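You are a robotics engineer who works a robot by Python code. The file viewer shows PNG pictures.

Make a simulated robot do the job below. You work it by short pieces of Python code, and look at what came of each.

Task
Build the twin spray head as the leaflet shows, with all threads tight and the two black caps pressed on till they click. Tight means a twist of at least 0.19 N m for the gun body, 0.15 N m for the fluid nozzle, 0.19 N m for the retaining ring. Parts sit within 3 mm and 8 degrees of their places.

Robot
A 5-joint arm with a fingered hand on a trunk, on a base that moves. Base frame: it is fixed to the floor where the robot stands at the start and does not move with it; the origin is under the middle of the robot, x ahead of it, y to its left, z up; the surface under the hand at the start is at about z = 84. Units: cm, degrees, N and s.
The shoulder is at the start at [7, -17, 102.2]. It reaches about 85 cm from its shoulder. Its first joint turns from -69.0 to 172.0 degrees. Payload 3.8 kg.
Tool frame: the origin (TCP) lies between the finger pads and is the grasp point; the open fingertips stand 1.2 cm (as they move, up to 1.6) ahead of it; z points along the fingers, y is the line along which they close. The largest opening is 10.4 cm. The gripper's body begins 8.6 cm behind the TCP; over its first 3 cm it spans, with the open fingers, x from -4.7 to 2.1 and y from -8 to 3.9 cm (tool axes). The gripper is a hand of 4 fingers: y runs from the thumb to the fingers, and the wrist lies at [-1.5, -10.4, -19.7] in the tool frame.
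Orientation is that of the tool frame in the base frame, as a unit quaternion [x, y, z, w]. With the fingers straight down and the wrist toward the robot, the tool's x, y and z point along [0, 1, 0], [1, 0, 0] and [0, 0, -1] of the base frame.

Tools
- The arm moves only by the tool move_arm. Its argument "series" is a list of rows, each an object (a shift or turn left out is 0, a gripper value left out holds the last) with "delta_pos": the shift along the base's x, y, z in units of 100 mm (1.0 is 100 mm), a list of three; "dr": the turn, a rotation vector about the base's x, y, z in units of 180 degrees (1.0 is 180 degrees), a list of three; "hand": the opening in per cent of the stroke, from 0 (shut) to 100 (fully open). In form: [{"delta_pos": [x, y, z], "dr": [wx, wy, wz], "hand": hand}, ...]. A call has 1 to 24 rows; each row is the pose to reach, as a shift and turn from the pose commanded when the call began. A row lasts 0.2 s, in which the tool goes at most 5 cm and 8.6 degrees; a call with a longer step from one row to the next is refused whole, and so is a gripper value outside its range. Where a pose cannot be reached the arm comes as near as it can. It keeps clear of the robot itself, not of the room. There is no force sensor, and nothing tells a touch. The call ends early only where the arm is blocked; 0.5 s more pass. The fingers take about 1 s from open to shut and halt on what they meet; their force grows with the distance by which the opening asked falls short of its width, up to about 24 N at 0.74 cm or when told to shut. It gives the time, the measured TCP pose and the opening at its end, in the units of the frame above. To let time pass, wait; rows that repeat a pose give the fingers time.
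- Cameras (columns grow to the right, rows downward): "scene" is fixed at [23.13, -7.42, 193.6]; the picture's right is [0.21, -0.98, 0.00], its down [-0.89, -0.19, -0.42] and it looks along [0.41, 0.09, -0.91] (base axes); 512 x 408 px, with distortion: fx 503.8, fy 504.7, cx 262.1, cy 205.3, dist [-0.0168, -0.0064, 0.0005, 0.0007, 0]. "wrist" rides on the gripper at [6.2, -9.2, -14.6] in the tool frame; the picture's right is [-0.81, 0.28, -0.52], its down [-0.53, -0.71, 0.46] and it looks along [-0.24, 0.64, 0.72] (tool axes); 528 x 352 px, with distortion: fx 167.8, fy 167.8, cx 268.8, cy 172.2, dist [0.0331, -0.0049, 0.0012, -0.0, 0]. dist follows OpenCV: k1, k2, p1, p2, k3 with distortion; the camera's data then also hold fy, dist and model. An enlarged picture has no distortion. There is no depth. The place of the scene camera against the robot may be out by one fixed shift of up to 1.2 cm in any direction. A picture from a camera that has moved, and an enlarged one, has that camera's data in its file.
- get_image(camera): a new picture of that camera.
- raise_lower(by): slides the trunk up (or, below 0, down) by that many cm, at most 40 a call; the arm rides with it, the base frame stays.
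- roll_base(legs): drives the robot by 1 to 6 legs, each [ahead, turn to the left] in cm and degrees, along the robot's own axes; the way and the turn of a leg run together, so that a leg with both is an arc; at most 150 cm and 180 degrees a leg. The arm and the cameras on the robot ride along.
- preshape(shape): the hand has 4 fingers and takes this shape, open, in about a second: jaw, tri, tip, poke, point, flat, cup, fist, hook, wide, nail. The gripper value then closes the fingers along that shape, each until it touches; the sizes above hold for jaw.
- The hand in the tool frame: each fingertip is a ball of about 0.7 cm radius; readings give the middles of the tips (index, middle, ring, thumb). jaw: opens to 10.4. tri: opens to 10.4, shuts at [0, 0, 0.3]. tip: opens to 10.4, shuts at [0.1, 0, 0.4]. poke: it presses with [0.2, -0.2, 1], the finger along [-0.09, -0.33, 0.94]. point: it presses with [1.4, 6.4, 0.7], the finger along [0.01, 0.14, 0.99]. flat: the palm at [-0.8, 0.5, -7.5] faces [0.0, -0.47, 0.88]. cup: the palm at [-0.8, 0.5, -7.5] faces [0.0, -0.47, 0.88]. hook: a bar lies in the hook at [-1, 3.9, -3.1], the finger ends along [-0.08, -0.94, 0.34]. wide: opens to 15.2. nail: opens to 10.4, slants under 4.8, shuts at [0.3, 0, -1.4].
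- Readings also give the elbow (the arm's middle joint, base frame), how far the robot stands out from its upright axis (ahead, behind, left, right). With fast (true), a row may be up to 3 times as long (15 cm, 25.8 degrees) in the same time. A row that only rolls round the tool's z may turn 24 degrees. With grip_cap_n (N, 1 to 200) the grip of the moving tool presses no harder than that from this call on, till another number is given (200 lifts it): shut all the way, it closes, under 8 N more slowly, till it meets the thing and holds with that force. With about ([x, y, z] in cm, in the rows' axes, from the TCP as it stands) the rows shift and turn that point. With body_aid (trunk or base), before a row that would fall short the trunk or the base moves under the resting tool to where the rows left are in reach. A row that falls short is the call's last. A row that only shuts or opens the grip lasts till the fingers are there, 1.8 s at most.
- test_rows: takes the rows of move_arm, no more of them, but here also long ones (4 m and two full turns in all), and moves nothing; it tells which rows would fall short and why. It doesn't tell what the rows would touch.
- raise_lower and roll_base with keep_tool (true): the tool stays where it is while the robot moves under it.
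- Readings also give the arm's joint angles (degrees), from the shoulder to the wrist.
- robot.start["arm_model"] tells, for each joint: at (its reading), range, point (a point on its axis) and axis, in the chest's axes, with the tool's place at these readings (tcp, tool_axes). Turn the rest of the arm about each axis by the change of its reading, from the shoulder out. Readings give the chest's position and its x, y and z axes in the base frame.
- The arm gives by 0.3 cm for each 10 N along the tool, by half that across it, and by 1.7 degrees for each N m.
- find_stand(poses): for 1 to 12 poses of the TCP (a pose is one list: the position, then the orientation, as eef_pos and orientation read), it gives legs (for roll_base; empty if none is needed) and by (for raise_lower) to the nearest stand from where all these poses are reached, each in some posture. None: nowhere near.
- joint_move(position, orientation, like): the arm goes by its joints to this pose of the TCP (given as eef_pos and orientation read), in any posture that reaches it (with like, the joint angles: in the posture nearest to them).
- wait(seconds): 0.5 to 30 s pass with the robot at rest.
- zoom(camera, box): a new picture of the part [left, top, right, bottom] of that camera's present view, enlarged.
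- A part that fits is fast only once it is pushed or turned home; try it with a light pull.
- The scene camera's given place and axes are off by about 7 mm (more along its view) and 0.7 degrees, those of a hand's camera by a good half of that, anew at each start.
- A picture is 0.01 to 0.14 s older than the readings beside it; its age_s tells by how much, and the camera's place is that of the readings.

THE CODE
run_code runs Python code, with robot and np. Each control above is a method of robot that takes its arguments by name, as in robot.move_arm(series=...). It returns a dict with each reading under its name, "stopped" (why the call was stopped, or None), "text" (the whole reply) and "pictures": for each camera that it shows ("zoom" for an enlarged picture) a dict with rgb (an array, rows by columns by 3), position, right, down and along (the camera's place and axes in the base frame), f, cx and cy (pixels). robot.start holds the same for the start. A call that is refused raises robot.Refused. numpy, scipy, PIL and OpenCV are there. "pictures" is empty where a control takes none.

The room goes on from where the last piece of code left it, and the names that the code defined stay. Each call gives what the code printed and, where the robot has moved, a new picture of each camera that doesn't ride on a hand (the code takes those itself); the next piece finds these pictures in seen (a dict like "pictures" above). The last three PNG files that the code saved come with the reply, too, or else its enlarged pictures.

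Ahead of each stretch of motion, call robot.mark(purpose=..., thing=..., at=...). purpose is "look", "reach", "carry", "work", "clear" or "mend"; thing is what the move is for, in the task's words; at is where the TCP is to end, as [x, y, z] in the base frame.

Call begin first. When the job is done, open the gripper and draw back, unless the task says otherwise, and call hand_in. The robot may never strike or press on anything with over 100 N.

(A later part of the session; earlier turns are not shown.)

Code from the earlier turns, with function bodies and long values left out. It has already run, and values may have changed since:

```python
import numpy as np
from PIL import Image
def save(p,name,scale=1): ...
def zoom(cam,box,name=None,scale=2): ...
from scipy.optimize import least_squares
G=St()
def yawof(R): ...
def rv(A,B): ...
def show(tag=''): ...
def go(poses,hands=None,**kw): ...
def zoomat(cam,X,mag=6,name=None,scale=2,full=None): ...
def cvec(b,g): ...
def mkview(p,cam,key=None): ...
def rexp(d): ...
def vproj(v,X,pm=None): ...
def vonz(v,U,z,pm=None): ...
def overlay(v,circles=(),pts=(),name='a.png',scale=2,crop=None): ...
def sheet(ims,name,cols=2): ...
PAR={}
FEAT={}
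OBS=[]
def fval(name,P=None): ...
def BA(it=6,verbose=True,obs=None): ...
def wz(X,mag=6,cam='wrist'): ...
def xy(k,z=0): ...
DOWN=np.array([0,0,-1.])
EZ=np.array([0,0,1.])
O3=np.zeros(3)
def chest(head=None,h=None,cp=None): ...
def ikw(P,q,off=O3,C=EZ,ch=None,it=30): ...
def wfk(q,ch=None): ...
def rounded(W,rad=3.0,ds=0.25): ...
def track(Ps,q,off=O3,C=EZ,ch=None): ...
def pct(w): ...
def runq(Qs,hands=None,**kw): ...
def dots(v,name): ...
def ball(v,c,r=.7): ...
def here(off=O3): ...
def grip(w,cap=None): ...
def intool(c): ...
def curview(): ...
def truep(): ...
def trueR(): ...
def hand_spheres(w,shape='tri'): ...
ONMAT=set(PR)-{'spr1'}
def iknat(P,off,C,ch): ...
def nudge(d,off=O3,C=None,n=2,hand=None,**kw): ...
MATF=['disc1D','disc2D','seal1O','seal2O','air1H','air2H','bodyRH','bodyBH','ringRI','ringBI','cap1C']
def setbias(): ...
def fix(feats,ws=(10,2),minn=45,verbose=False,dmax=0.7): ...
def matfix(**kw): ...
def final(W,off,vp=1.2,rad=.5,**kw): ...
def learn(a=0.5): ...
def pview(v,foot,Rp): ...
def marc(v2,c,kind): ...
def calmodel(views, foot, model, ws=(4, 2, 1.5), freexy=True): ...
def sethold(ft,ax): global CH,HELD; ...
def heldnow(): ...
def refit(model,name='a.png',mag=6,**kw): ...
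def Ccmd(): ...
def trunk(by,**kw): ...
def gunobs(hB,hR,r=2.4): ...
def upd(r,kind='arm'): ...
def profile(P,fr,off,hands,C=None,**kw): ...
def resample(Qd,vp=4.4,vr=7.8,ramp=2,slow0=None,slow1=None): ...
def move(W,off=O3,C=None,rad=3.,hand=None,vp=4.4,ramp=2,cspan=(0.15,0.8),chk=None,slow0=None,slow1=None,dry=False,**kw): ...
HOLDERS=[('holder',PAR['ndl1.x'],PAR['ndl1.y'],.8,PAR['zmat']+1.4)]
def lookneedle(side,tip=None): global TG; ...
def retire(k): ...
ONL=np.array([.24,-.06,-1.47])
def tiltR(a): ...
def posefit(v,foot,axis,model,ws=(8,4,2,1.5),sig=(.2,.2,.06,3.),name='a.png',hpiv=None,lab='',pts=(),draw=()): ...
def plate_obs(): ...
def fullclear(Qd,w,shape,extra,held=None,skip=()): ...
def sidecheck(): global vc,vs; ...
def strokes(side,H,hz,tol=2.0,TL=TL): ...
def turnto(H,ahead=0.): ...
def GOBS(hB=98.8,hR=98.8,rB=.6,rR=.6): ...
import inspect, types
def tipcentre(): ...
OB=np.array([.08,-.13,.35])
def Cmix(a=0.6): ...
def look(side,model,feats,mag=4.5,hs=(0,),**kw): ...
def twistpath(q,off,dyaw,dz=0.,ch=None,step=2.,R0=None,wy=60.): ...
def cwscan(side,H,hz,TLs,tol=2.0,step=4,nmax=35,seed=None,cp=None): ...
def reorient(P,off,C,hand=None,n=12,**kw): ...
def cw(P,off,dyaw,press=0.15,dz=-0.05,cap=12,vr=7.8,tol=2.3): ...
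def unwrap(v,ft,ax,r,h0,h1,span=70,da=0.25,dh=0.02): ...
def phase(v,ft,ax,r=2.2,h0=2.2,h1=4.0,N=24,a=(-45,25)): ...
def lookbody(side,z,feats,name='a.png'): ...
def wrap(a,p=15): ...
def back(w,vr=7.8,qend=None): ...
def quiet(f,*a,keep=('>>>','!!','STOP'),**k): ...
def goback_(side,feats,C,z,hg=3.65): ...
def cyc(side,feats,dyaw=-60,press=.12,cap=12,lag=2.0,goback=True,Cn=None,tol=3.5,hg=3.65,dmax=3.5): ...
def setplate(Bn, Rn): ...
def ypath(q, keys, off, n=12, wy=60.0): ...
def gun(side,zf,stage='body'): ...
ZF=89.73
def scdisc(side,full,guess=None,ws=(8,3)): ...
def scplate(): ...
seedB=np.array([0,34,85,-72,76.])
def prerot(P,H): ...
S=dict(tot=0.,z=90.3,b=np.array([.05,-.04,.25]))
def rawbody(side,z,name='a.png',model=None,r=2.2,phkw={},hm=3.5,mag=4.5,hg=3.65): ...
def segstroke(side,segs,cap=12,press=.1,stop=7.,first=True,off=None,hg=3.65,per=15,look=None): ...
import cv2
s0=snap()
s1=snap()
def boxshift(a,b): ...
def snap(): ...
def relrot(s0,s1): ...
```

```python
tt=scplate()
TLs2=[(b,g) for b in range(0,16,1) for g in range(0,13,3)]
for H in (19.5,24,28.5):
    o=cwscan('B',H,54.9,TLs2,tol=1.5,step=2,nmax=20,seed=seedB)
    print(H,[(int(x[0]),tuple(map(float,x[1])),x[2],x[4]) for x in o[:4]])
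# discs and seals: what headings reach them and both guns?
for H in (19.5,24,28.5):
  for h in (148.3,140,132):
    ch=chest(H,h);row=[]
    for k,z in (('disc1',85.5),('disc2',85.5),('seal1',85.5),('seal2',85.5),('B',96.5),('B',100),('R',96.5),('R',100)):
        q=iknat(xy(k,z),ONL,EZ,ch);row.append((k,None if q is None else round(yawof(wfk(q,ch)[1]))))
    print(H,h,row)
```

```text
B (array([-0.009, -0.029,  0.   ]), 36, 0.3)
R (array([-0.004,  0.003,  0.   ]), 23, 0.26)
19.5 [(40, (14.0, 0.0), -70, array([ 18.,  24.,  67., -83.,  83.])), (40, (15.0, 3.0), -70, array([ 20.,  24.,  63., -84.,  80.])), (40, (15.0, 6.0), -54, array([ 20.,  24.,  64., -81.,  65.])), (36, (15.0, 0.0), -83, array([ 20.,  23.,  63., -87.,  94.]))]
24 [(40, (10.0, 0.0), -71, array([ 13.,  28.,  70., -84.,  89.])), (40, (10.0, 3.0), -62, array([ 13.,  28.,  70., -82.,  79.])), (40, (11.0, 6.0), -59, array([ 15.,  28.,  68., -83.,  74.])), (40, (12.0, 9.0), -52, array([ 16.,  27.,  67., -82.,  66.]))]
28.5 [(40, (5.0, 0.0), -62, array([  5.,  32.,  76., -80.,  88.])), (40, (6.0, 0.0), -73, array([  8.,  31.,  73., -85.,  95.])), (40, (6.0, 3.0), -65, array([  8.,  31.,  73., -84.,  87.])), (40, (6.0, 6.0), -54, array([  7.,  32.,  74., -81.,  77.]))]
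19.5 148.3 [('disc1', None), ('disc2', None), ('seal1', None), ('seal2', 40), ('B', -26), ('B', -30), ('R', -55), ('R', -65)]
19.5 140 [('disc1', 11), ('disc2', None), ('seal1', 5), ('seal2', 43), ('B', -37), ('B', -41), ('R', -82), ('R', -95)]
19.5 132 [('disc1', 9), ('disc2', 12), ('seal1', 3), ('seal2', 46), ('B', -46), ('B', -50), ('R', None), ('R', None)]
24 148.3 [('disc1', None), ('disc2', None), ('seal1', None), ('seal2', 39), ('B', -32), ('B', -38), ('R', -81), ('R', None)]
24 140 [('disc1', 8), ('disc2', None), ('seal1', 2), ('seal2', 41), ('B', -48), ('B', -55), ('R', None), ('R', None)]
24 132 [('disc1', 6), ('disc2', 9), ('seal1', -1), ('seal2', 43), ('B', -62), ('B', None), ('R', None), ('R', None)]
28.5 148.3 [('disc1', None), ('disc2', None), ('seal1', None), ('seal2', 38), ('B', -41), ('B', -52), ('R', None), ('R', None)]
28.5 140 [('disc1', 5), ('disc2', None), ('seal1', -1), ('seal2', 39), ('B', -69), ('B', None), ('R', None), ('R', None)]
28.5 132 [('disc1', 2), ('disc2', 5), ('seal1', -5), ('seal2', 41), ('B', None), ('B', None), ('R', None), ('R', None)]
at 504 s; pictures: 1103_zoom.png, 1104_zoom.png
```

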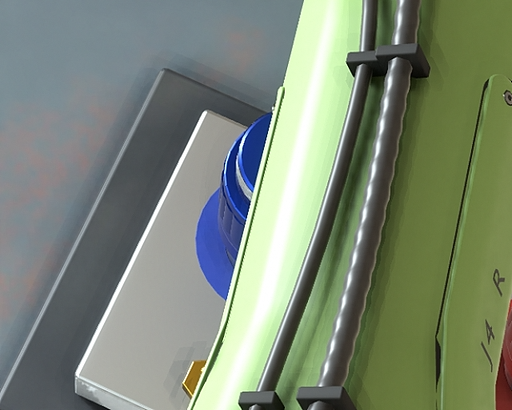

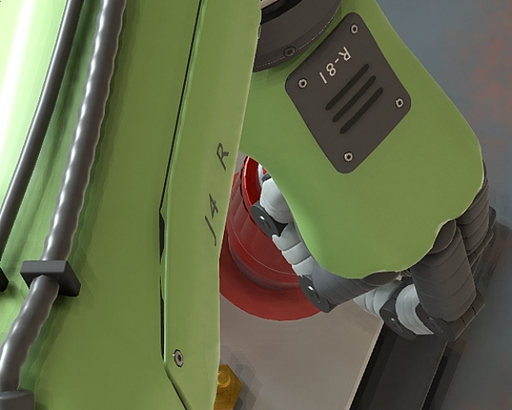

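```python
for H in (8,11,14,17,19.5):
  for h in (138,135,132,129):
    ch=chest(H,h);row=[]
    for k,z in (('disc1',85.5),('disc2',85.3),('seal1',85.5),('seal2',85.5),('B',96.5),('B',101),('R',96.5),('R',101)):
        q=iknat(xy(k,z),ONL,EZ,ch);row.append(None if q is None else (round(yawof(wfk(q,ch)[1])),round(q[2]),round(q[1])))
    print(H,h,row)
TLs2=[(b,g) for b in range(-2,16,1) for g in range(0,13,3)]
for H,h in ((19.5,140),(19.5,135),(19.5,132),(19.5,128)):
    o=cwscan('B',H,h-93.4,TLs2,tol=2,step=2,nmax=14,seed=seedB)
    print(H,h,[(int(x[0]),tuple(map(float,x[1])),x[2],x[4]) for x in o[:3]])
```

```text
8 138 [(16, 32, -5), None, (10, 27, -1), None, (-22, 95, 18), (-24, 101, 19), (-46, 94, 30), (-50, 99, 31)]
8 135 [(16, 45, -5), None, (11, 42, -2), None, (-23, 99, 19), (-25, 104, 20), (-49, 97, 30), (-53, 101, 32)]
8 132 [(17, 53, -5), None, (11, 51, -2), None, (-25, 102, 19), (-27, 106, 20), (-51, 100, 31), (-55, 103, 32)]
8 129 [(17, 60, -5), None, (11, 58, -2), None, (-26, 105, 20), (-27, 108, 21), (-54, 103, 32), (-56, 105, 33)]
11 138 [(15, 39, -2), None, (9, 35, 1), None, (-25, 97, 22), (-28, 102, 23), (-52, 94, 33), (-58, 99, 34)]
11 135 [(15, 49, -2), None, (9, 47, 1), None, (-27, 101, 23), (-30, 105, 24), (-56, 98, 34), (-61, 101, 35)]
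11 132 [(15, 57, -2), None, (9, 55, 1), None, (-29, 104, 23), (-31, 108, 24), (-59, 100, 34), (-63, 103, 36)]
11 129 [(15, 63, -3), (16, 20, -3), (9, 62, 1), None, (-31, 106, 24), (-33, 109, 25), (-62, 102, 35), None]
14 138 [(13, 44, 0), None, (7, 41, 4), (46, 59, -19), (-29, 98, 26), (-33, 104, 27), (-60, 94, 35), (-67, 98, 37)]
14 135 [(13, 54, 0), None, (7, 51, 4), (48, 66, -20), (-32, 102, 26), (-35, 106, 27), (-65, 97, 36), (-71, 100, 37)]
14 132 [(13, 61, 0), None, (7, 59, 4), (50, 72, -21), (-34, 105, 27), (-37, 109, 28), (-69, 99, 37), None]
14 129 [(13, 67, 0), (15, 32, -1), (7, 65, 4), None, (-36, 107, 28), (-39, 110, 29), (-72, 100, 38), None]
17 138 [(12, 49, 3), None, (6, 46, 7), (45, 63, -17), (-34, 99, 29), (-39, 104, 30), (-72, 92, 37), (-81, 94, 38)]
17 135 [(11, 57, 3), None, (5, 55, 7), (46, 70, -18), (-37, 103, 30), (-42, 107, 31), (-79, 94, 38), None]
17 132 [(11, 64, 3), (13, 27, 2), (5, 62, 7), (48, 75, -18), (-40, 106, 31), (-44, 109, 32), None, None]
17 129 [(11, 70, 4), (13, 39, 2), (4, 68, 8), (49, 80, -19), (-43, 108, 31), (-45, 111, 32), None, None]
19.5 138 [(10, 52, 6), None, (4, 49, 9), (44, 66, -15), (-39, 100, 32), (-45, 104, 33), (-89, 86, 38), None]
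19.5 135 [(10, 60, 6), None, (4, 58, 10), (45, 72, -16), (-43, 103, 33), (-48, 107, 34), None, None]
19.5 132 [(9, 67, 6), (12, 34, 5), (3, 65, 10), (46, 78, -16), (-46, 106, 33), (-51, 109, 34), None, None]
19.5 129 [(9, 73, 6), (12, 44, 5), (2, 70, 10), (48, 83, -17), (-49, 108, 34), None, None, None]
19.5 140 [(28, (11.0, 0.0), -71, array([ 17.,  27.,  83., -99.,  83.])), (28, (11.0, 3.0), -63, array([ 17.,  27.,  83., -98.,  74.])), (4, (0.0, 0.0), -34, array([  5.,  30.,  95., -78.,  57.]))]
19.5 135 [(4, (0.0, 0.0), -40, array([  8.,  32., 101., -91.,  61.])), (4, (-1.0, 0.0), -38, array([  7.,  32., 102., -89.,  60.])), (4, (1.0, 0.0), -43, array([  9.,  32., 100., -92.,  62.]))]
19.5 132 [(4, (0.0, 0.0), -44, array([ 11.,  33., 104., -98.,  62.])), (4, (-1.0, 0.0), -42, array([ 10.,  33., 105., -96.,  61.])), (4, (1.0, 0.0), -46, array([ 12.,  32., 103., -99.,  63.]))]
19.5 128 [(4, (0.0, 0.0), -48, array([  15.,   34.,  107., -106.,   63.])), (4, (-1.0, 0.0), -46, array([  14.,   34.,  108., -105.,   62.])), (4, (1.0, 0.0), -50, array([  16.,   33.,  106., -108.,   64.]))]
at 504 s; pictures: none, as the robot has not moved
```

```python
GUNS=lambda: gun('B',ZF)+gun('R',ZF)
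G.bias=np.array([.08,0,.25]);HB=28.6
chB=chest(HB);qtop,e=ikw(xy('B',100.8)-G.bias,[0,36,95,-90,85.],OB,EZ,chB);ptop,Rtop=wfk(qtop);Ptop=ptop+Rtop@OB+G.bias;print(qtop,e,Ptop,yawof(Rtop))
Qd=ypath(G.qc,[(xy('R',95.5),-113,EZ),(xy('R',99.9),-85,EZ),(Ptop,yawof(Rtop),EZ)],OB)
for q in Qd[::4]: p,R=wfk(q);print(p.round(1),round(yawof(R)),(R.T@DOWN).round(2),q.round(0))
cl=fullclear(Qd,6.6,'tri',GUNS());print(cl)
assert min(v[0] for v in cl.values())>0.35
robot.mark(purpose='clear',thing='red gun body',at=[float(x) for x in Ptop])
Qs=resample(Qd,slow0=(1.0,1.2));runq(Qs,[pct(6.6)]*len(Qs));show()
robot.mark(purpose='reach',thing='blue gun body',at=[float(x) for x in xy('B',93.7)])
turnto(HB);show();fix(['discB','discR'])
print(here(OB)-xy('B'))
qb,e=ikw(xy('B',ZF+3.65)-G.bias,[5,32,76,-80,88.],OB,cvec(5.3,1));print(qb,e,yawof(wfk(qb)[1]),twistpath(qb,OB,-40)[1][::2].round(1))
Qd=ypath(G.qc,[(xy('B',98.5),-62,EZ),(xy('B',ZF+3.65),yawof(wfk(qb)[1]),cvec(5.3,1))],OB)
print(fullclear(Qd,6.6,'tri',GUNS()),Qd[-1]-qb)
```

```text
[  1.808  36.988  91.951 -92.871  88.212] 1.667158303091895e-08 [ 56.199 -15.731 100.8  ] -69.63149951723817
[ 57.8 -17.4  93.4] -123 [0.02 0.1  1.  ] [ 29.  29.  42. -93. 122.]
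[ 57.8 -17.4  94.1] -119 [0.01 0.09 1.  ] [ 26.  30.  47. -95. 120.]
[ 57.8 -17.4  94.9] -116 [0.01 0.09 1.  ] [ 24.  30.  52. -96. 118.]
[ 57.8 -17.4  95.7] -112 [0.   0.09 1.  ] [ 21.  31.  58. -97. 115.]
[ 57.8 -17.5  97.1] -104 [-0.    0.08  1.  ] [ 18.  32.  65. -98. 109.]
[ 57.8 -17.5  98.5] -94 [-0.01  0.06  1.  ] [ 14.  34.  73. -97. 103.]
[ 57.7 -17.4  99.8] -86 [-0.01  0.04  1.  ] [ 10.  35.  79. -96.  97.]
[ 57.2 -16.9 100.3] -80 [-0.01  0.02  1.  ] [  7.  36.  84. -95.  93.]
[ 56.7 -16.4 100.6] -75 [-0.    0.01  1.  ] [  5.  36.  88. -94.  91.]
[ 56.1 -15.9 100.9] -70 [-0.  0.  1.] [  2.  37.  92. -93.  88.]
{'gunR': (0.43, 0.0), 'gunB': (3.9, 0.0)}
 t=506.3 p=[ 56.17 -15.9  101.05] yaw=-69.8 z=[ 0.002  0.002 -1.   ] open=6.49 q=[  2.1  37.   92.  -93.1  88.2] chest=[  1.12   16.668 148.324] head=19.50 | meas-fk [-0.054 -0.09  -0.05 ] [ 0.09  0.04 -0.1 ] | meas-cmd [ 0.081 -0.019  0.15 ] [ 0.13 -0.09 -0.2 ]
base [  1.11   16.75  148.329] 28.74 t 507.8 q-qc [ 0.39  0.01 -0.05 -0.33 -0.01]
 t=507.8 p=[ 60.73  -6.48 101.06] yaw=-60.6 z=[ 0.002  0.001 -1.   ] open=6.49 q=[  2.2  37.   91.9 -93.2  88.2] chest=[  1.11   16.75  148.329] head=28.74 | meas-fk [-0.002  0.006 -0.059] [-0.01 -0.04  0.05] | meas-cmd [0.166 0.065 0.15 ] [ 0.03 -0.11 -0.17]
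fix [('discB', 0.3), ('discR', 0.2)] no []
bias [0.187 0.017 0.191] rot [-0.02  0.01 -0.28] q-qc [ 0.39  0.01 -0.05 -0.33 -0.01] vc [-0.04  0.03  0.03]
[  0.131   0.258 100.751]
[  6.803  31.862  73.891 -84.407  92.177] 1.16873656616825e-05 -68.65429674498593 [0.  0.3 0.5 0.6 0.6 0.6 0.4 0.2 0.  0.4 0.8]
{'gunB': (0.58, 0.96), 'gunR': (3.2, 0.96)} [-0.014  0.004  0.016  0.02  -0.033]
at 508 s; pictures: scene, 1108_zoom.png, 1109_zoom.png
```

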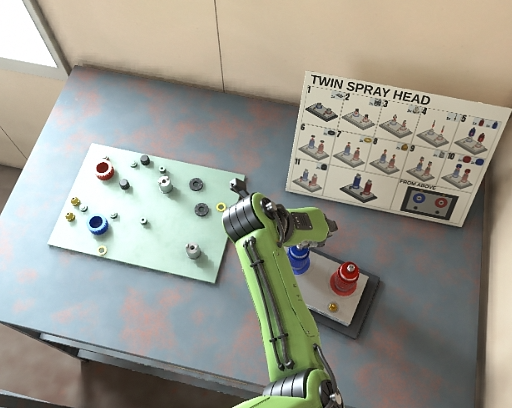

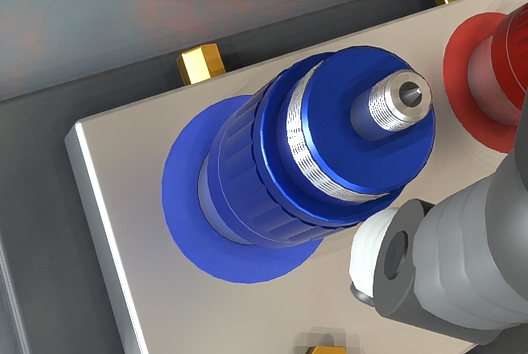

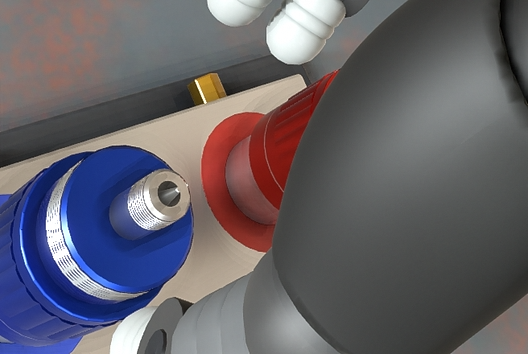

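```python
vstudB=wz(xy('B',97.5),6)
G.bias=np.array([.13,0,.24])
Qd=ypath(G.qc,[(xy('B',98.5),-62,EZ),(xy('B',ZF+3.65),yawof(wfk(qb)[1]),cvec(5.3,1))],OB)
Qs=resample(Qd,vp=2.5,slow1=(1,1.));runq(Qs,[pct(6.2)]*len(Qs));show()
S=dict(tot=0.,z=ZF,dp=np.zeros(2))
ft,ax=lookbody('B',ZF,['discB']);S['ph']=float(phase(G.v,ft,ax)[0]);S['b']=G.bias.copy()
robot.mark(purpose='work',thing='blue gun body',at=[float(x) for x in xy('B',93.7)])
segstroke('B',[9],cap=16)
```

```text
t=509.3 p=[60.58 -6.8  93.56] yaw=-69.0 z=[-0.048  0.085 -0.995] open=6.17 q=[  7.3  31.8  73.7 -84.7  92.3] chest=[  1.135  16.7   148.329] head=28.74 | meas-fk [-0.102 -0.078 -0.144] [0.12 0.02 0.04] | meas-cmd [0.095 0.011 0.082] [ 0.21 -0.08 -0.36]
fix [('discB', 0.3)] no []
bias [ 0.107 -0.013  0.171] rot [ 0.12 -0.02 -0.34] q-qc [ 0.37 -0.02  0.05 -0.46  0.22] vc [-0.    0.04  0.03]
 moved [-0.005  0.002 -0.003] piv [-0.001 -0.006 -0.003] axis [ 0.001 -0.002  1.   ] tilt 0.1 inliers [21, 29, 10] []
   foot [-0.005  0.002 89.727] intool [ 0.1  -0.14  0.23] phase (np.float64(13.6), np.float64(0.5)) yaw -68.9
at 9 hand -7.8 slip 7.7 sum 7.7 tot -0 q 0.52 intool [ 0.01 -0.17  0.27] plate [-0.07 -0.05] lag 0.01 -0.03 dq [ 0.1  0.1  0.2 -0.2  0.1] tips [ 0.9   2.34 -0.92  2.28 -0.34 -2.89]
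at 511 s; pictures: scene, a.png
```

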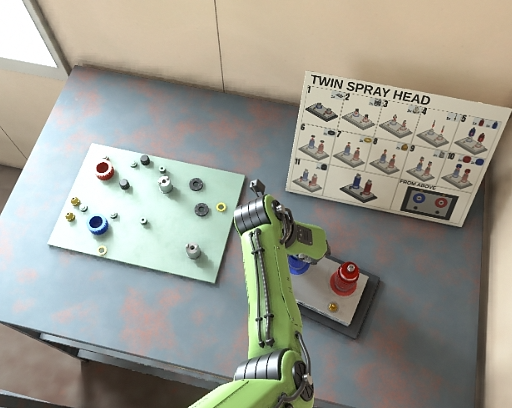

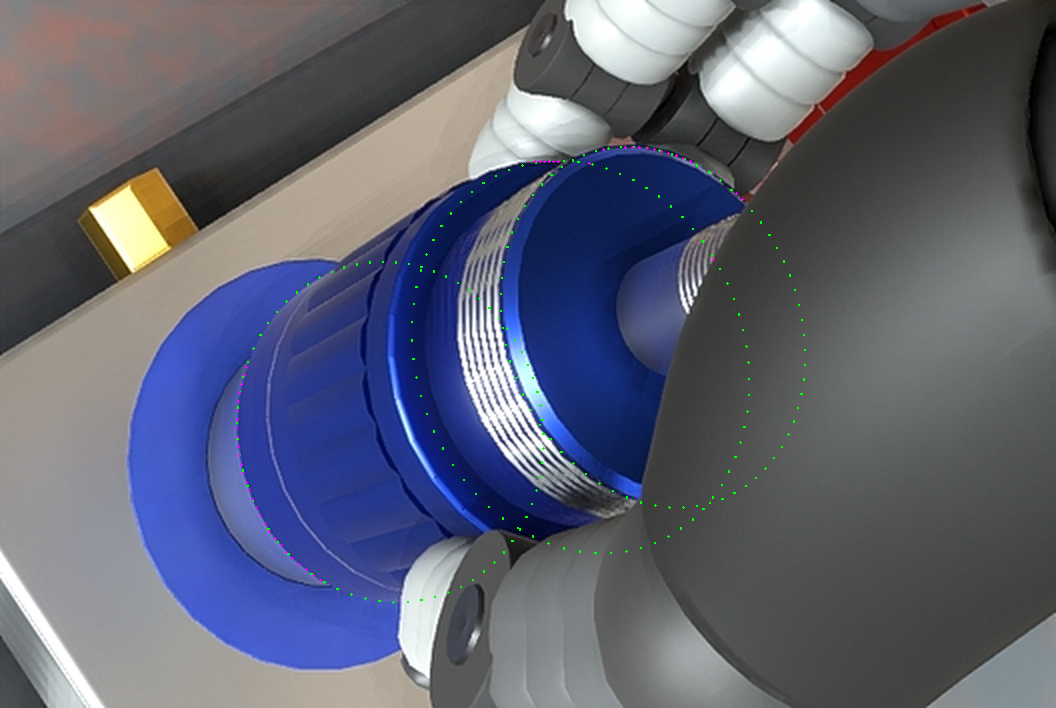

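```python
segstroke('B',[6],first=False,cap=16)
s0=snap()
```

```text
at 15 hand -5.5 slip 5.9 sum 13.6 tot 0 q 0.53 intool [ 0.01 -0.16  0.39] plate [ 0.06 -0.05] lag 0.49 0.25 dq [ 0.2  0.2  0.1 -0.1 -0.4] tips [ 1.01  2.3  -0.96  2.28 -0.46 -2.81]
at 512 s; pictures: scene, a.png
```

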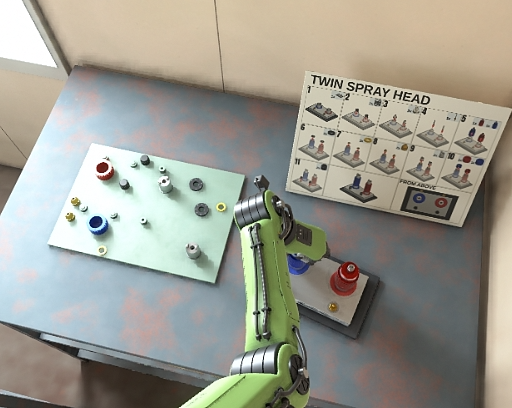

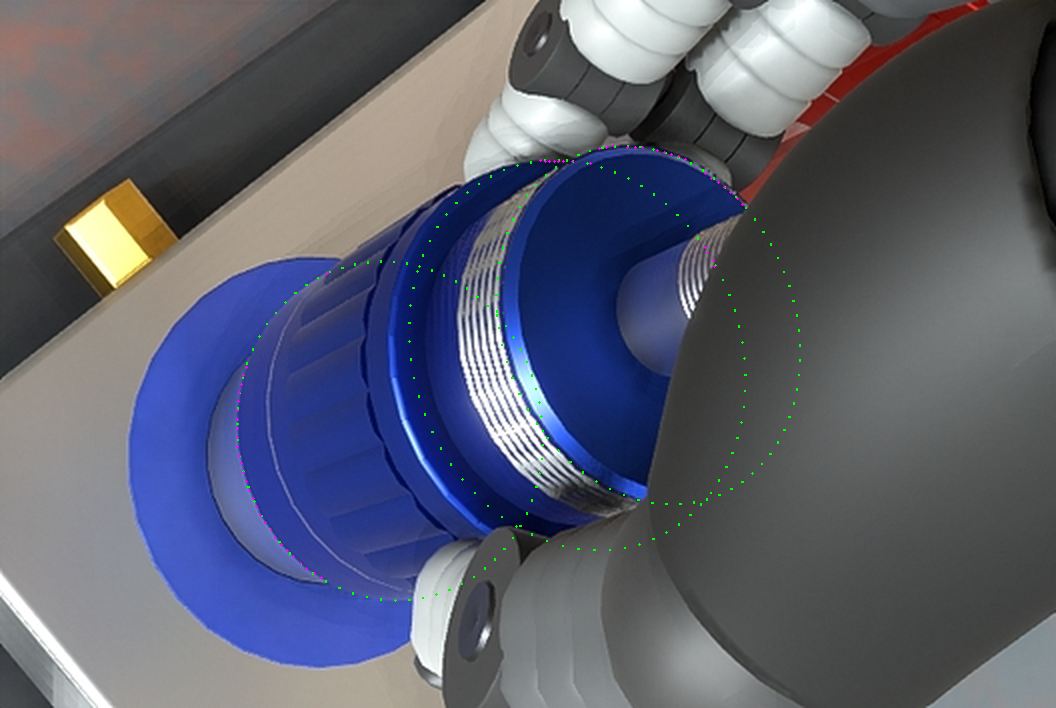

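```python
go([G.cmd],[pct(6.4)]);show()
s1=snap();x=relrot(s0,s1)
print(rawbody('B',S['z'])[2:],S['ph'],S['dp'])
SC2=robot.get_image(camera='scene')['pictures']['scene']
ims=[Image.fromarray(np.asarray(zoomat('scene',fval(f)[0],6,full=SC2)['rgb']).astype('uint8')) for f in('disc1D','seal2O')]
ims+=[Image.fromarray(np.asarray(zoom('scene',b)['rgb']).astype('uint8')) for b in([290,118,375,186],[365,130,450,198])]
sheet(ims,'a.png',2)
overlay(vstudB,[(xy('B',ZF+8.46),.52),(xy('B',ZF+6.45),1.7),(xy('B',ZF+6.45),.62)],name='b.png')
```

```text
t=513.6 p=[60.69 -6.94 93.62] yaw=-82.9 z=[-0.032  0.102 -0.994] open=6.31 q=[ 11.9  30.7  68.2 -90.3 102.1] chest=[  1.166  16.662 148.329] head=28.75 | meas-fk [-0.03  -0.116 -0.063] [ 0.03  0.1  -0.08] | meas-cmd [ 0.199 -0.139  0.18 ] [-0.    0.18 -0.2 ]
rot [ 0.081  0.144 -0.459] +- [0.014 0.011 0.005] tcp shift [-0.041  0.014 -0.034] inl [21, 27, 0, 25, 34, 32, 42, 27] of 212 | readings [ 0.09  0.16 -0.69] [ 0.16  0.04 -0.44] [-0.03  0.01 -0.04]
((np.float64(13.8), np.float64(0.51)), array([ 0.048, -0.175,  0.275])) 13.9 [0.001 0.087]
at 514 s; pictures: scene, a.png, b.png
```

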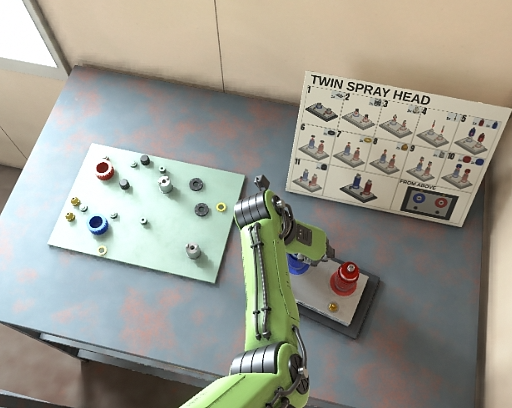

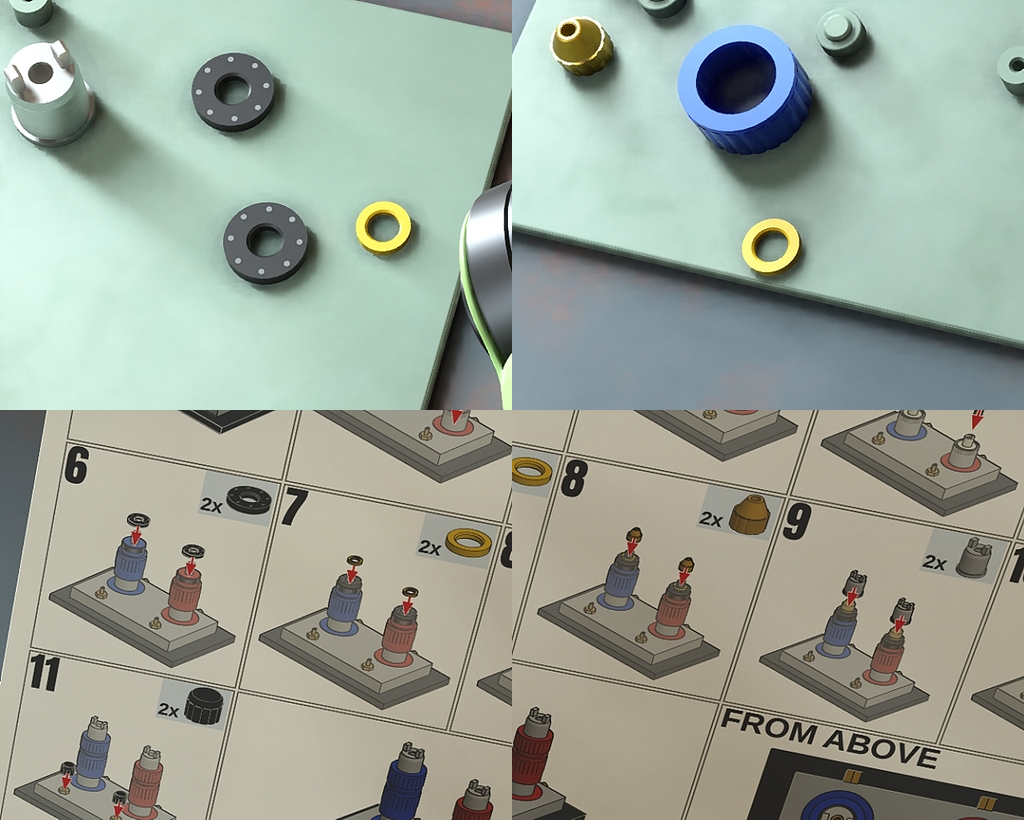

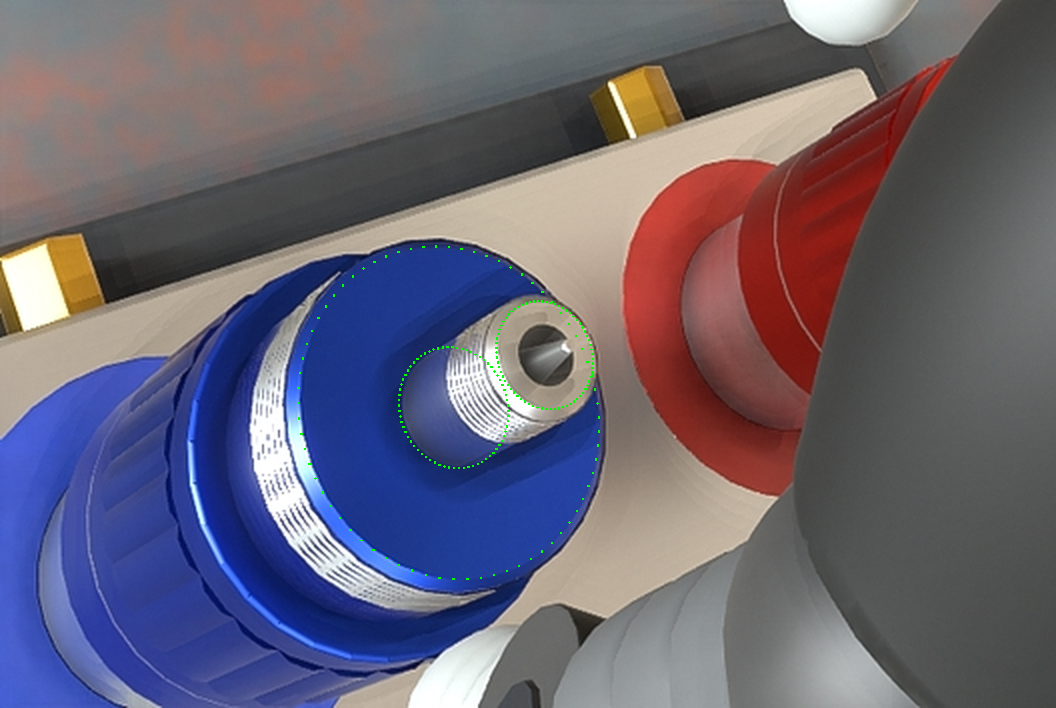

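```python
for l in G.log:
    if l.get('shape')=='nail': print(l['time_s'],l['opening'],l['fingertips'],l['eef_pos'])
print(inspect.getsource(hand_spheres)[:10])
for k in('disc1','disc2','seal1','seal2'): print(k,xy(k).round(2))
print(HOLDERS)
```

```text
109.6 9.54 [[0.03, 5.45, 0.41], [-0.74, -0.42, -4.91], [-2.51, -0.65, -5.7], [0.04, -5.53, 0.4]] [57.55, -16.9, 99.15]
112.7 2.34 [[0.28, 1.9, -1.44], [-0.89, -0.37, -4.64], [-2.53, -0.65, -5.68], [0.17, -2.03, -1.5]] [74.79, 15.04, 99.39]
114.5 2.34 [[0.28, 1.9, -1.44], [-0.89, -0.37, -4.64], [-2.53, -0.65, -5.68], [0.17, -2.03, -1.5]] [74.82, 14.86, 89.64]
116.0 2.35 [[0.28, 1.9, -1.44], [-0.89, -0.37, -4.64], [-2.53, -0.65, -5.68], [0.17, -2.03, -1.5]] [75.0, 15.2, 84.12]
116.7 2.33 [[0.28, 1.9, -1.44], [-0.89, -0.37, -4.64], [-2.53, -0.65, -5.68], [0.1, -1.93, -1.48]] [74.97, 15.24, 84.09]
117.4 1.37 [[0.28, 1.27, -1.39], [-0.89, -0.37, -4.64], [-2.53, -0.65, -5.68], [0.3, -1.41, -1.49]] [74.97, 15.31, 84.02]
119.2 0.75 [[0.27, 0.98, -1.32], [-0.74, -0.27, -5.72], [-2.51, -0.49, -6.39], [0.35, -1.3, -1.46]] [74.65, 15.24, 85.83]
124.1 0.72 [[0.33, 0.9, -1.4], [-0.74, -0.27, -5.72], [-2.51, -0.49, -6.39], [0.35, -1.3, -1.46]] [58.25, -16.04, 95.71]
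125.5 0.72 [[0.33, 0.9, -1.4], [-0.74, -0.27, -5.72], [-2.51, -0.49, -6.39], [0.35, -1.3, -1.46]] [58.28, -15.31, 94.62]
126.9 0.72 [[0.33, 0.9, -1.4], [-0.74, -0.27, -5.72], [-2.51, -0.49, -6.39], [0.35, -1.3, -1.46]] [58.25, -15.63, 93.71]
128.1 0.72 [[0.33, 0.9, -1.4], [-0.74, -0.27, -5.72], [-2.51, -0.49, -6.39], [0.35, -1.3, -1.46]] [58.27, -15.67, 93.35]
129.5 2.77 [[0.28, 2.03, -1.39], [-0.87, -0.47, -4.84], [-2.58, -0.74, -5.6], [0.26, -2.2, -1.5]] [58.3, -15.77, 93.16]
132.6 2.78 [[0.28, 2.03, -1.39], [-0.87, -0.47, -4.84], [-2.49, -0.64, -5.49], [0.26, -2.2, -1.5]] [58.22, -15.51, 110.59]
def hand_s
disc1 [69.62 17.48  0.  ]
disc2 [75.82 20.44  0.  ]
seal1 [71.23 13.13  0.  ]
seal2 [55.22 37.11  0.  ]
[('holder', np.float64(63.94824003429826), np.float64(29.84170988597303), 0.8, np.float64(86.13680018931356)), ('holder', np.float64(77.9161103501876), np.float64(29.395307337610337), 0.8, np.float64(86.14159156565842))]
at 514 s; pictures: none, as the robot has not moved
```

```python
G.bias=np.array([.08,0,.25])
zt=PAR['zmat']+0.77
ch2=chest(None,132.3);Pd=xy('disc2',zt)
qd=iknat(Pd+[0,0,2.2]-G.bias,ONL,EZ,ch2);print(qd,iknat(Pd-[0,0,.3]-G.bias,ONL,EZ,ch2),yawof(wfk(qd,ch2)[1]))
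pe,Re=wfk(qd);Pe=pe+Re@OB+G.bias;print(Pe)
Pm=np.r_[xy('B')[:2]*.7+Pe[:2]*.3,101.3];qm=iknat(Pm-G.bias,OB,EZ,chest())
Qd=ypath(G.qc,[(xy('B',95.5),-78,EZ),(xy('B',100.4),-58,EZ),(Pm,yawof(wfk(qm)[1]),EZ)],OB)
Q2=track(rounded([Pm,Pe],3)-G.bias,Qd[-1],OB,EZ);Qall=np.r_[Qd,Q2[1:]]
cl=fullclear(Qall,6.4,'tri',GUNS());print(cl,Qall[-1]-qd)
assert min(v[0] for v in cl.values())>0.35
robot.mark(purpose='reach',thing='black disc',at=[float(x) for x in Pd-[0,0,1.47]])
runq(resample(Qall,slow0=(1.0,1.2)));show()
upd(robot.preshape(shape='nail'));print(G.st['opening'])
trunk(-16.0);show()
matfix()
print(here(ONL)-Pd)
save(G.full,'a.png',2)
```

```text
[ 36.479  14.213  54.764 -56.658  19.16 ] [ 37.208  13.772  48.458 -50.908  18.374] 4.664613862854613
[ 75.764  20.272 101.925]
{'gunB': (0.46, 0.0), 'gunR': (2.41, 0.0)} [-0. -0.  0.  0. -0.]
 t=517.3 p=[ 75.89  20.02 102.21] yaw=4.3 z=[-0.001  0.001 -1.   ] open=6.31 q=[ 36.9  14.4  54.4 -56.7  19.4] chest=[  1.16   16.652 148.324] head=28.75 | meas-fk [-0.188 -0.027 -0.048] [-0.    0.14  0.02] | meas-cmd [ 0.07  -0.183  0.185] [ 0.08  0.08 -0.37]
9.41
trunk 148.31900000000002 -> 132.18 t 520.9
 t=520.9 p=[75.96 20.01 86.4 ] yaw=4.3 z=[ 0.  0. -1.] open=9.99 q=[ 37.   14.4  54.5 -56.9  19.3] chest=[  1.155  16.638 132.284] head=28.75 | meas-fk [-0.151 -0.053  0.047] [-0.03  0.06 -0.05] | meas-cmd [ 0.151 -0.17   0.42 ] [-0.   -0.   -0.37]
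fix [('disc1D', 1.9), ('seal1O', 0.2), ('air2H', 0.4), ('cap1C', 0.6)] no []
bias [ 0.207 -0.122  0.378] rot [ 0.09 -0.08 -0.35] q-qc [ 0.52  0.19 -0.26 -0.24  0.14] vc [ 0.04 -0.06  0.04]
[ 0.116 -0.145  2.313]
at 521 s; pictures: scene, a.png
```

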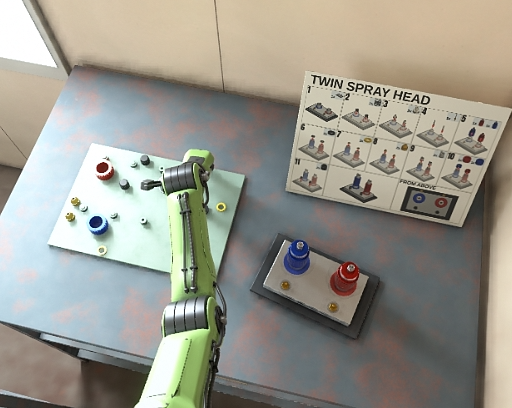

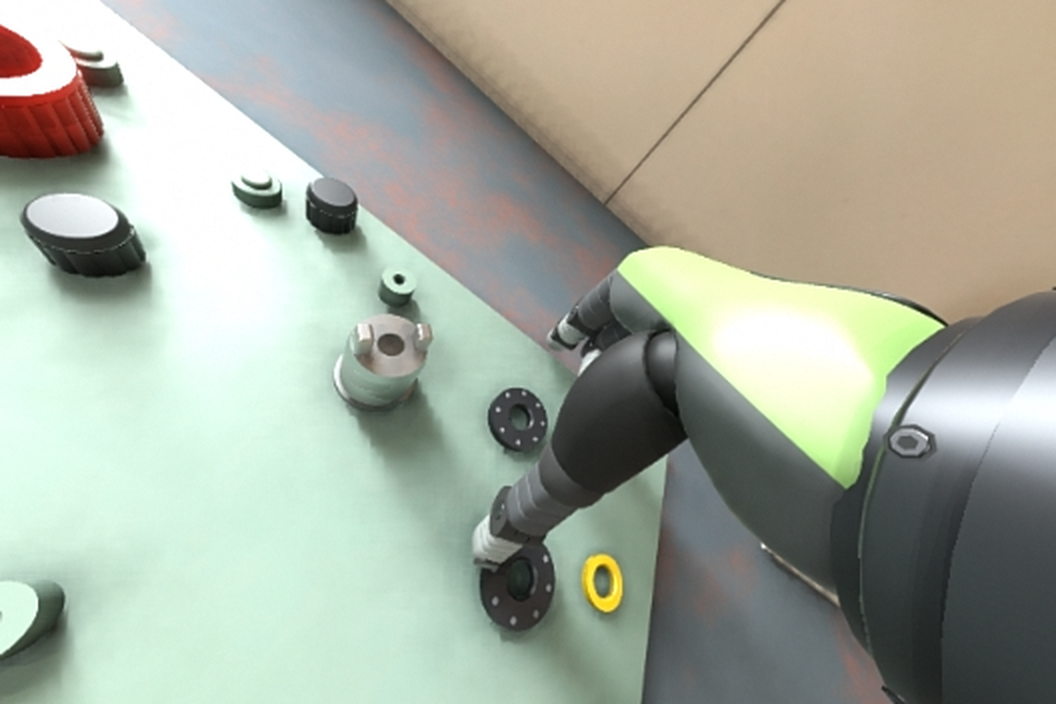

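```python
for o in [o for o in OBS if o['v']['key']==len(G.log) and o['f']=='disc1D']: OBS[:]=[x for x in OBS if x is not o]
BA(3,False);setbias()
v=wz(fval('disc1D')[0],5);t1=dots(v,'disc1D');print(t1['c']-fval('disc1D')[0],t1['r'],t1['n'],t1['rms'])
v2=wz(fval('disc2D')[0],6);t2=dots(v2,'disc2D');print(t2['c']-fval('disc2D')[0],t2['r'],t2['n'],t2['rms'])
sheet([overlay(v,[fval('disc1D')],[t1['E']],None,1),overlay(v2,[fval('disc2D'),(fval('disc2D')[0],1.65),(fval('disc2D')[0],.72)],[t2['E']],None,1)],'a.png',2)
print(G.st['fingertips'])
```

```text
bias [ 0.206 -0.11   0.374] rot [ 0.07 -0.09 -0.37] q-qc [ 0.52  0.19 -0.26 -0.24  0.14] vc [ 0.04 -0.05  0.04]
[0.008 0.025 0.   ] 1.366761443233563 6 0.31823945348477795
[0.006 0.001 0.   ] 1.3515512050813885 8 0.26646652201962073
[[0.01, 5.45, 0.37], [-0.86, -0.36, -4.68], [-2.5, -0.75, -5.6], [-0.06, -6.06, 0.19]]
at 521 s; pictures: a.png
```

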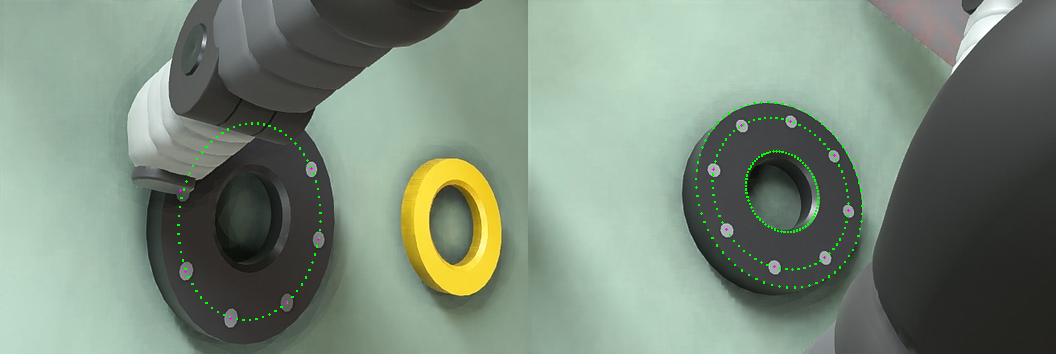

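```python
go([G.cmd],[pct(4.35)]);print(G.st['opening'],G.st['fingertips'])
T_=np.array(G.st['fingertips']);print((T_[0]+T_[3])/2)
move([Pd+[0,0,1.0],Pd-[0,0,.08]],ONL,vp=.8,rad=.3,slow1=(.5,.35));show()
fix(['disc2D','seal1O','air2H','cap1C'])
print('tips mid in world - target',truep()+trueR()@ONL-Pd,'disc in tool',intool(fval('disc2D')[0]),G.st['fingertips'])
v2=wz(fval('disc2D')[0],6);T_=np.array(G.st['fingertips'])
overlay(v2,[fval('disc2D')],[ball(v2,truep()+trueR()@T_[i]) for i in(0,3)],'a.png')
```

```text
4.44 [[0.15, 2.97, -1.42], [-0.86, -0.36, -4.68], [-2.48, -0.69, -5.5], [0.1, -2.99, -1.51]]
[ 0.125 -0.01  -1.465]
 t=524.2 p=[76.13 20.3  84.21] yaw=5.3 z=[ 0.003  0.003 -1.   ] open=4.38 q=[ 37.8  13.8  48.6 -51.5  18.4] chest=[  1.115  16.645 132.276] head=28.74 | meas-fk [ 0.037 -0.039  0.12 ] [ 0.04 -0.04 -0.05] | meas-cmd [ 0.433 -0.014  0.618] [ 0.17 -0.15 -0.33]
fix [('disc2D', 0.2), ('seal1O', 0.3), ('air2H', 0.3), ('cap1C', 0.5)] no []
bias [ 0.338 -0.005  0.583] rot [ 0.14 -0.19 -0.34] q-qc [ 0.8   0.11 -0.54 -0.14  0.09] vc [-0.06  0.02  0.07]
tips mid in world - target [0.128 0.101 0.129] disc in tool [ 0.154 -0.194 -1.241] [[0.15, 2.97, -1.42], [-0.86, -0.36, -4.68], [-2.48, -0.69, -5.5], [0.1, -2.99, -1.51]]
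at 524 s; pictures: scene, a.png
```

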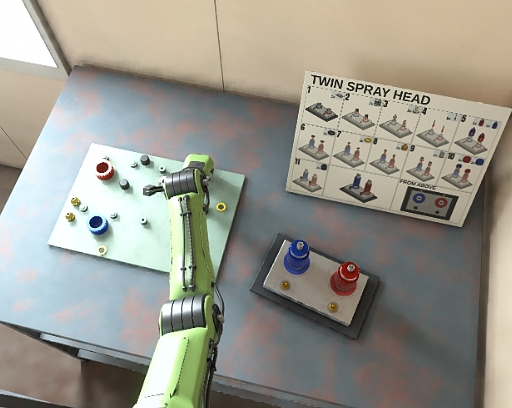

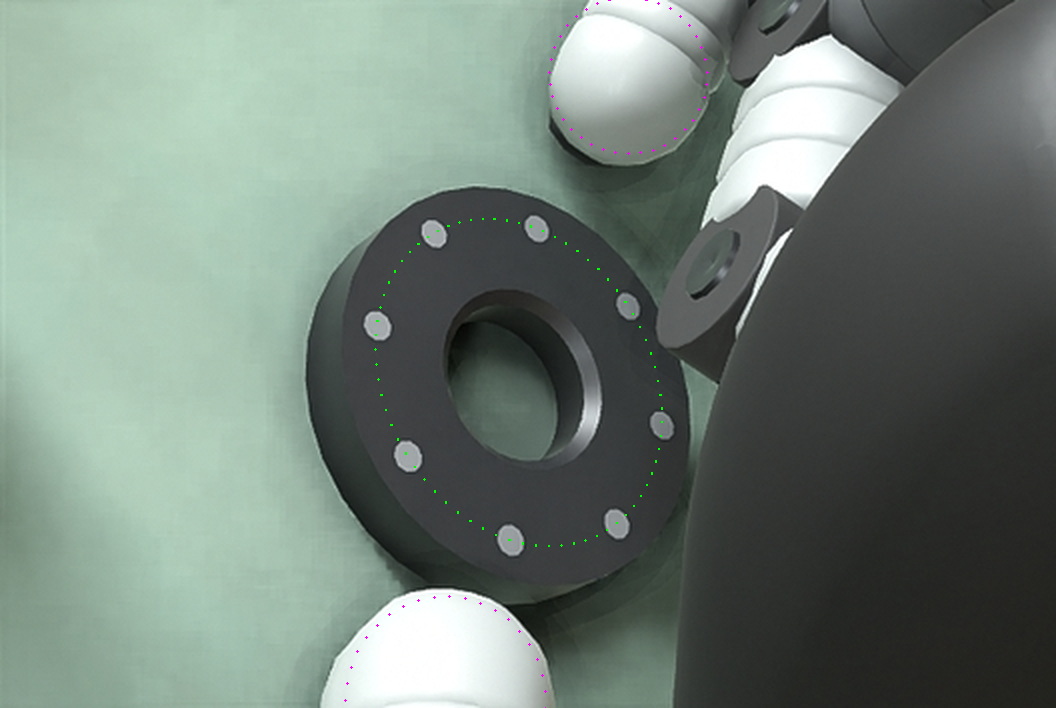

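```python
nudge([-.08,-.02,-.17],ONL,n=1)
print('dz',G.p[2]);v2=wz(fval('disc2D')[0],6);t2=dots(v2,'disc2D');print(intool(t2['c']))
grip(0,5);show()
v2=wz(fval('disc2D')[0],6);t2=dots(v2,'disc2D');print(t2['c']-fval('disc2D')[0],t2['r'],t2['n'],t2['rms'],intool(t2['c']))
T_=np.array(G.st['fingertips'])
overlay(v2,[fval('disc2D')],[ball(v2,truep()+trueR()@T_[i]) for i in(0,3)],'a.png')
```

```text
dz 84.17
[ 0.125 -0.125 -1.221]
opening 3.53 [[0.19, 2.33, -1.51], [-0.86, -0.36, -4.68], [-2.48, -0.69, -5.5], [0.12, -2.53, -1.67]]
 t=525.4 p=[75.98 20.4  83.95] yaw=5.4 z=[ 0.006  0.003 -1.   ] open=3.53 q=[ 37.6  13.8  48.6 -51.2  18.5] chest=[  1.08   16.657 132.292] head=28.74 | meas-fk [-0.024  0.079 -0.   ] [-0.02 -0.11  0.05] | meas-cmd [0.362 0.106 0.528] [ 0.18 -0.32 -0.28]
[0.013 0.015 0.   ] 1.3534799851426251 6 0.12295775867550739 [ 0.087 -0.09  -1.304]
at 525 s; pictures: scene, a.png
```

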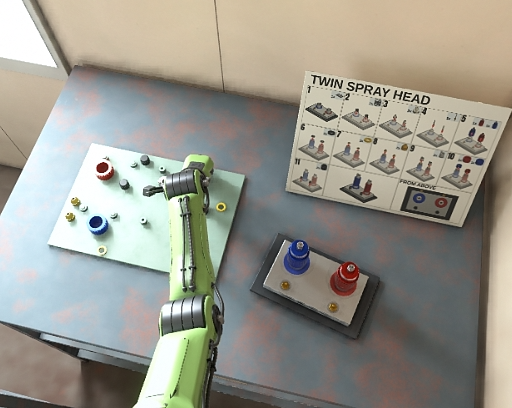

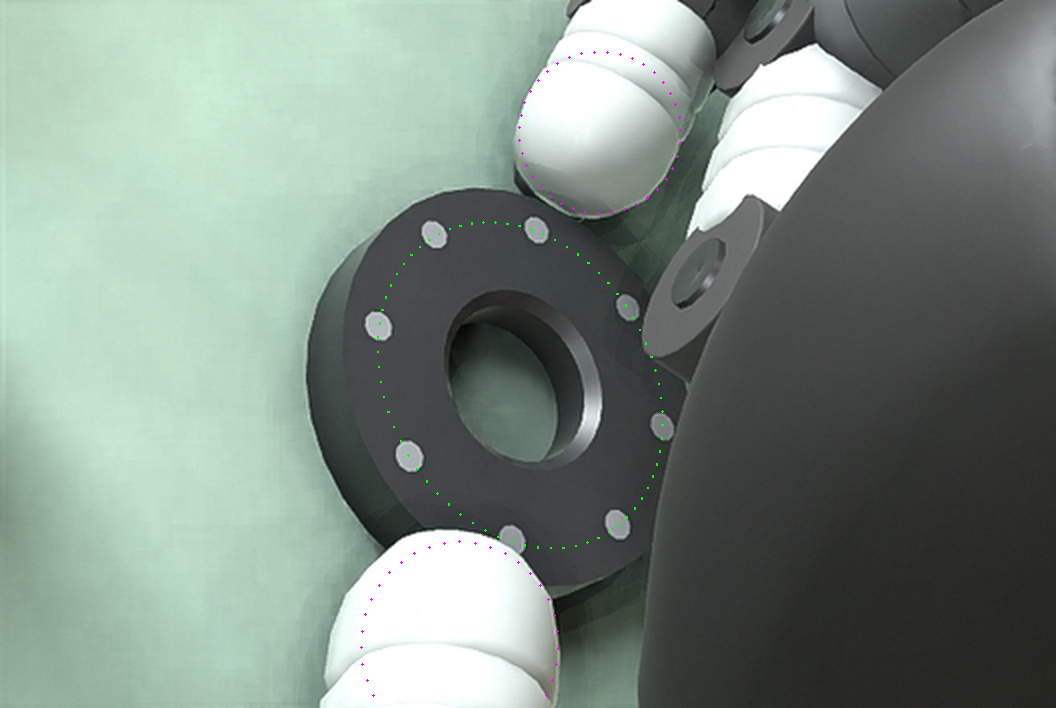

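```python
retire('disc2');ONMAT.discard('disc2');MATF.remove('disc2D')
robot.mark(purpose='carry',thing='black disc',at=[float(x) for x in xy('B',95.9)])
G.bias=np.array([.25,0,.36])
p0=G.cmd[0]+G.cmd[1]@ONL
runq(track([p0+[0,0,z] for z in(.4,1.0,1.8,2.6,3.0)],G.qc,ONL,G.cmd[1].T@DOWN));show();print(G.st['fingertips'])
def dotpts(v,c,n,r=1.35,tol=.35):
    v2=pview(v,c,tiltR(n));FEAT['_t']=('_t',[],'rdot');PAR['_t.x']=PAR['_t.y']=0.
    t=dots(v2,'_t');return None if t is None else t['E']
def discfit(v,c,n,name='a.png',sig=(.2,.2,.3,8.),ro=1.65,ri=.72):
    # c: centre of the top face
    c=np.array(c,float);n=np.array(n,float)
    for it in range(2):
        E=dotpts(v,c,n)
        if E is None: print('no dots');overlay(pview(v,c,tiltR(n)),[(O3,1.35),(O3,ro)],[],name);return c,n
        R=tiltR(n);X=vonz(pview(v,c,R),E,0.);a=np.arctan2(X[:,1],X[:,0]);a0=np.angle(np.exp(8j*a).sum())/8;k=np.round((a-a0)/(np.pi/4))
        def pts(x):
            A=k*np.pi/4+a0+np.radians(x[5]);return c+x[:3]+np.c_[np.cos(A),np.sin(A),0*A]*PAR['rdot']@(R@rexp([x[3],x[4],0])).T
        o=least_squares(lambda x:np.r_[(vproj(v,pts(x))-E).ravel()/.25,x[:5]/np.array([sig[0],sig[1],sig[2],sig[3],sig[3]])],np.zeros(6),x_scale=[.1,.1,.1,3,3,3],loss='soft_l1');x=o.x
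        rms=np.sqrt(np.mean((vproj(v,pts(x))-E)**2));sd=np.sqrt(np.diag(np.linalg.inv(o.jac.T@o.jac)))
        c=c+x[:3];n=(R@rexp([x[3],x[4],0]))[:,2]
    print('disc n',len(E),'rms %.2f'%rms,'sd',sd.round(2),'axis',n.round(3),'tilt %.1f'%np.degrees(np.arccos(n[2])),'intool',intool(c).round(3))
    overlay(pview(v,c,tiltR(n)),[(O3,ro),(O3,ri),(np.array([0,0,-.62]),ro)],[E],name);return c,n
c=truep()+trueR()@[.1,-.09,-1.25];v=wz(c,6);c,n=discfit(v,c,EZ);sethold(c,n)
```

```text
t=526.9 p=[75.91 20.24 86.7 ] yaw=4.3 z=[ 0.003  0.003 -1.   ] open=2.53 q=[ 36.5  14.4  56.3 -58.1  19.5] chest=[  1.073  16.652 132.29 ] head=28.74 | meas-fk [ 0.06   0.076 -0.119] [0.05 0.01 0.  ] | meas-cmd [ 0.296 -0.053  0.278] [ 0.17 -0.16 -0.39]
[[0.29, 1.64, -1.3], [-0.92, -0.32, -5.26], [-2.53, -0.65, -6.08], [0.15, -2.48, -1.43]]
no dots
HELD [ 0.1  -0.09 -1.25] CH [-0.    -0.001  1.   ]
at 527 s; pictures: scene, a.png
```

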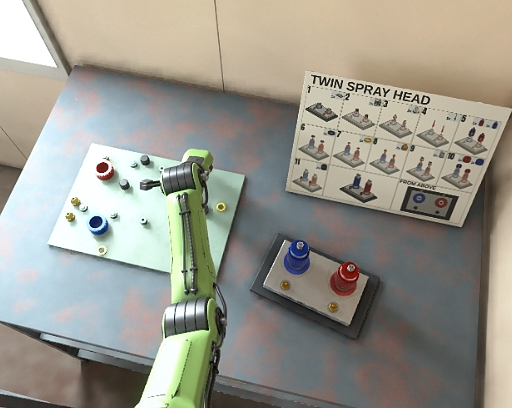

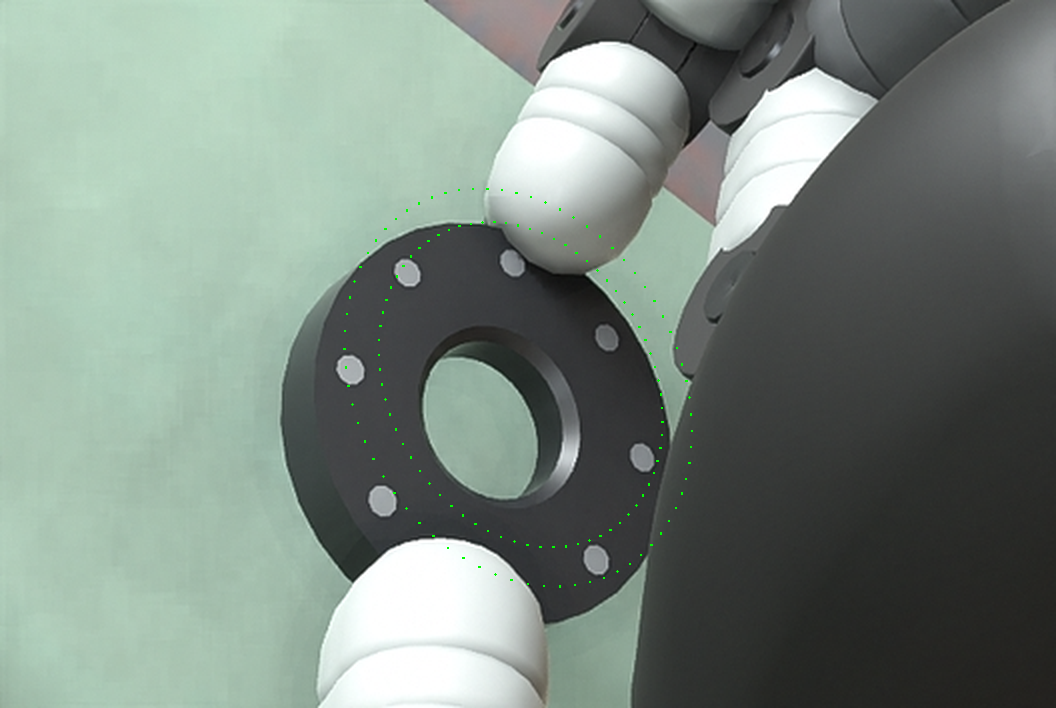

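```python
c=truep()+trueR()@[.2,-.42,-1.0];c,n=discfit(v,c,EZ);sethold(c,n)
```

```text
disc n 5 rms 0.04 sd [0.02 0.01 0.02 0.25 0.3  0.13] axis [-0.023  0.025  0.999] tilt 1.9 intool [ 0.145 -0.398 -1.088]
HELD [ 0.145 -0.398 -1.088] CH [-0.027  0.02   0.999]
at 527 s; pictures: a.png
```

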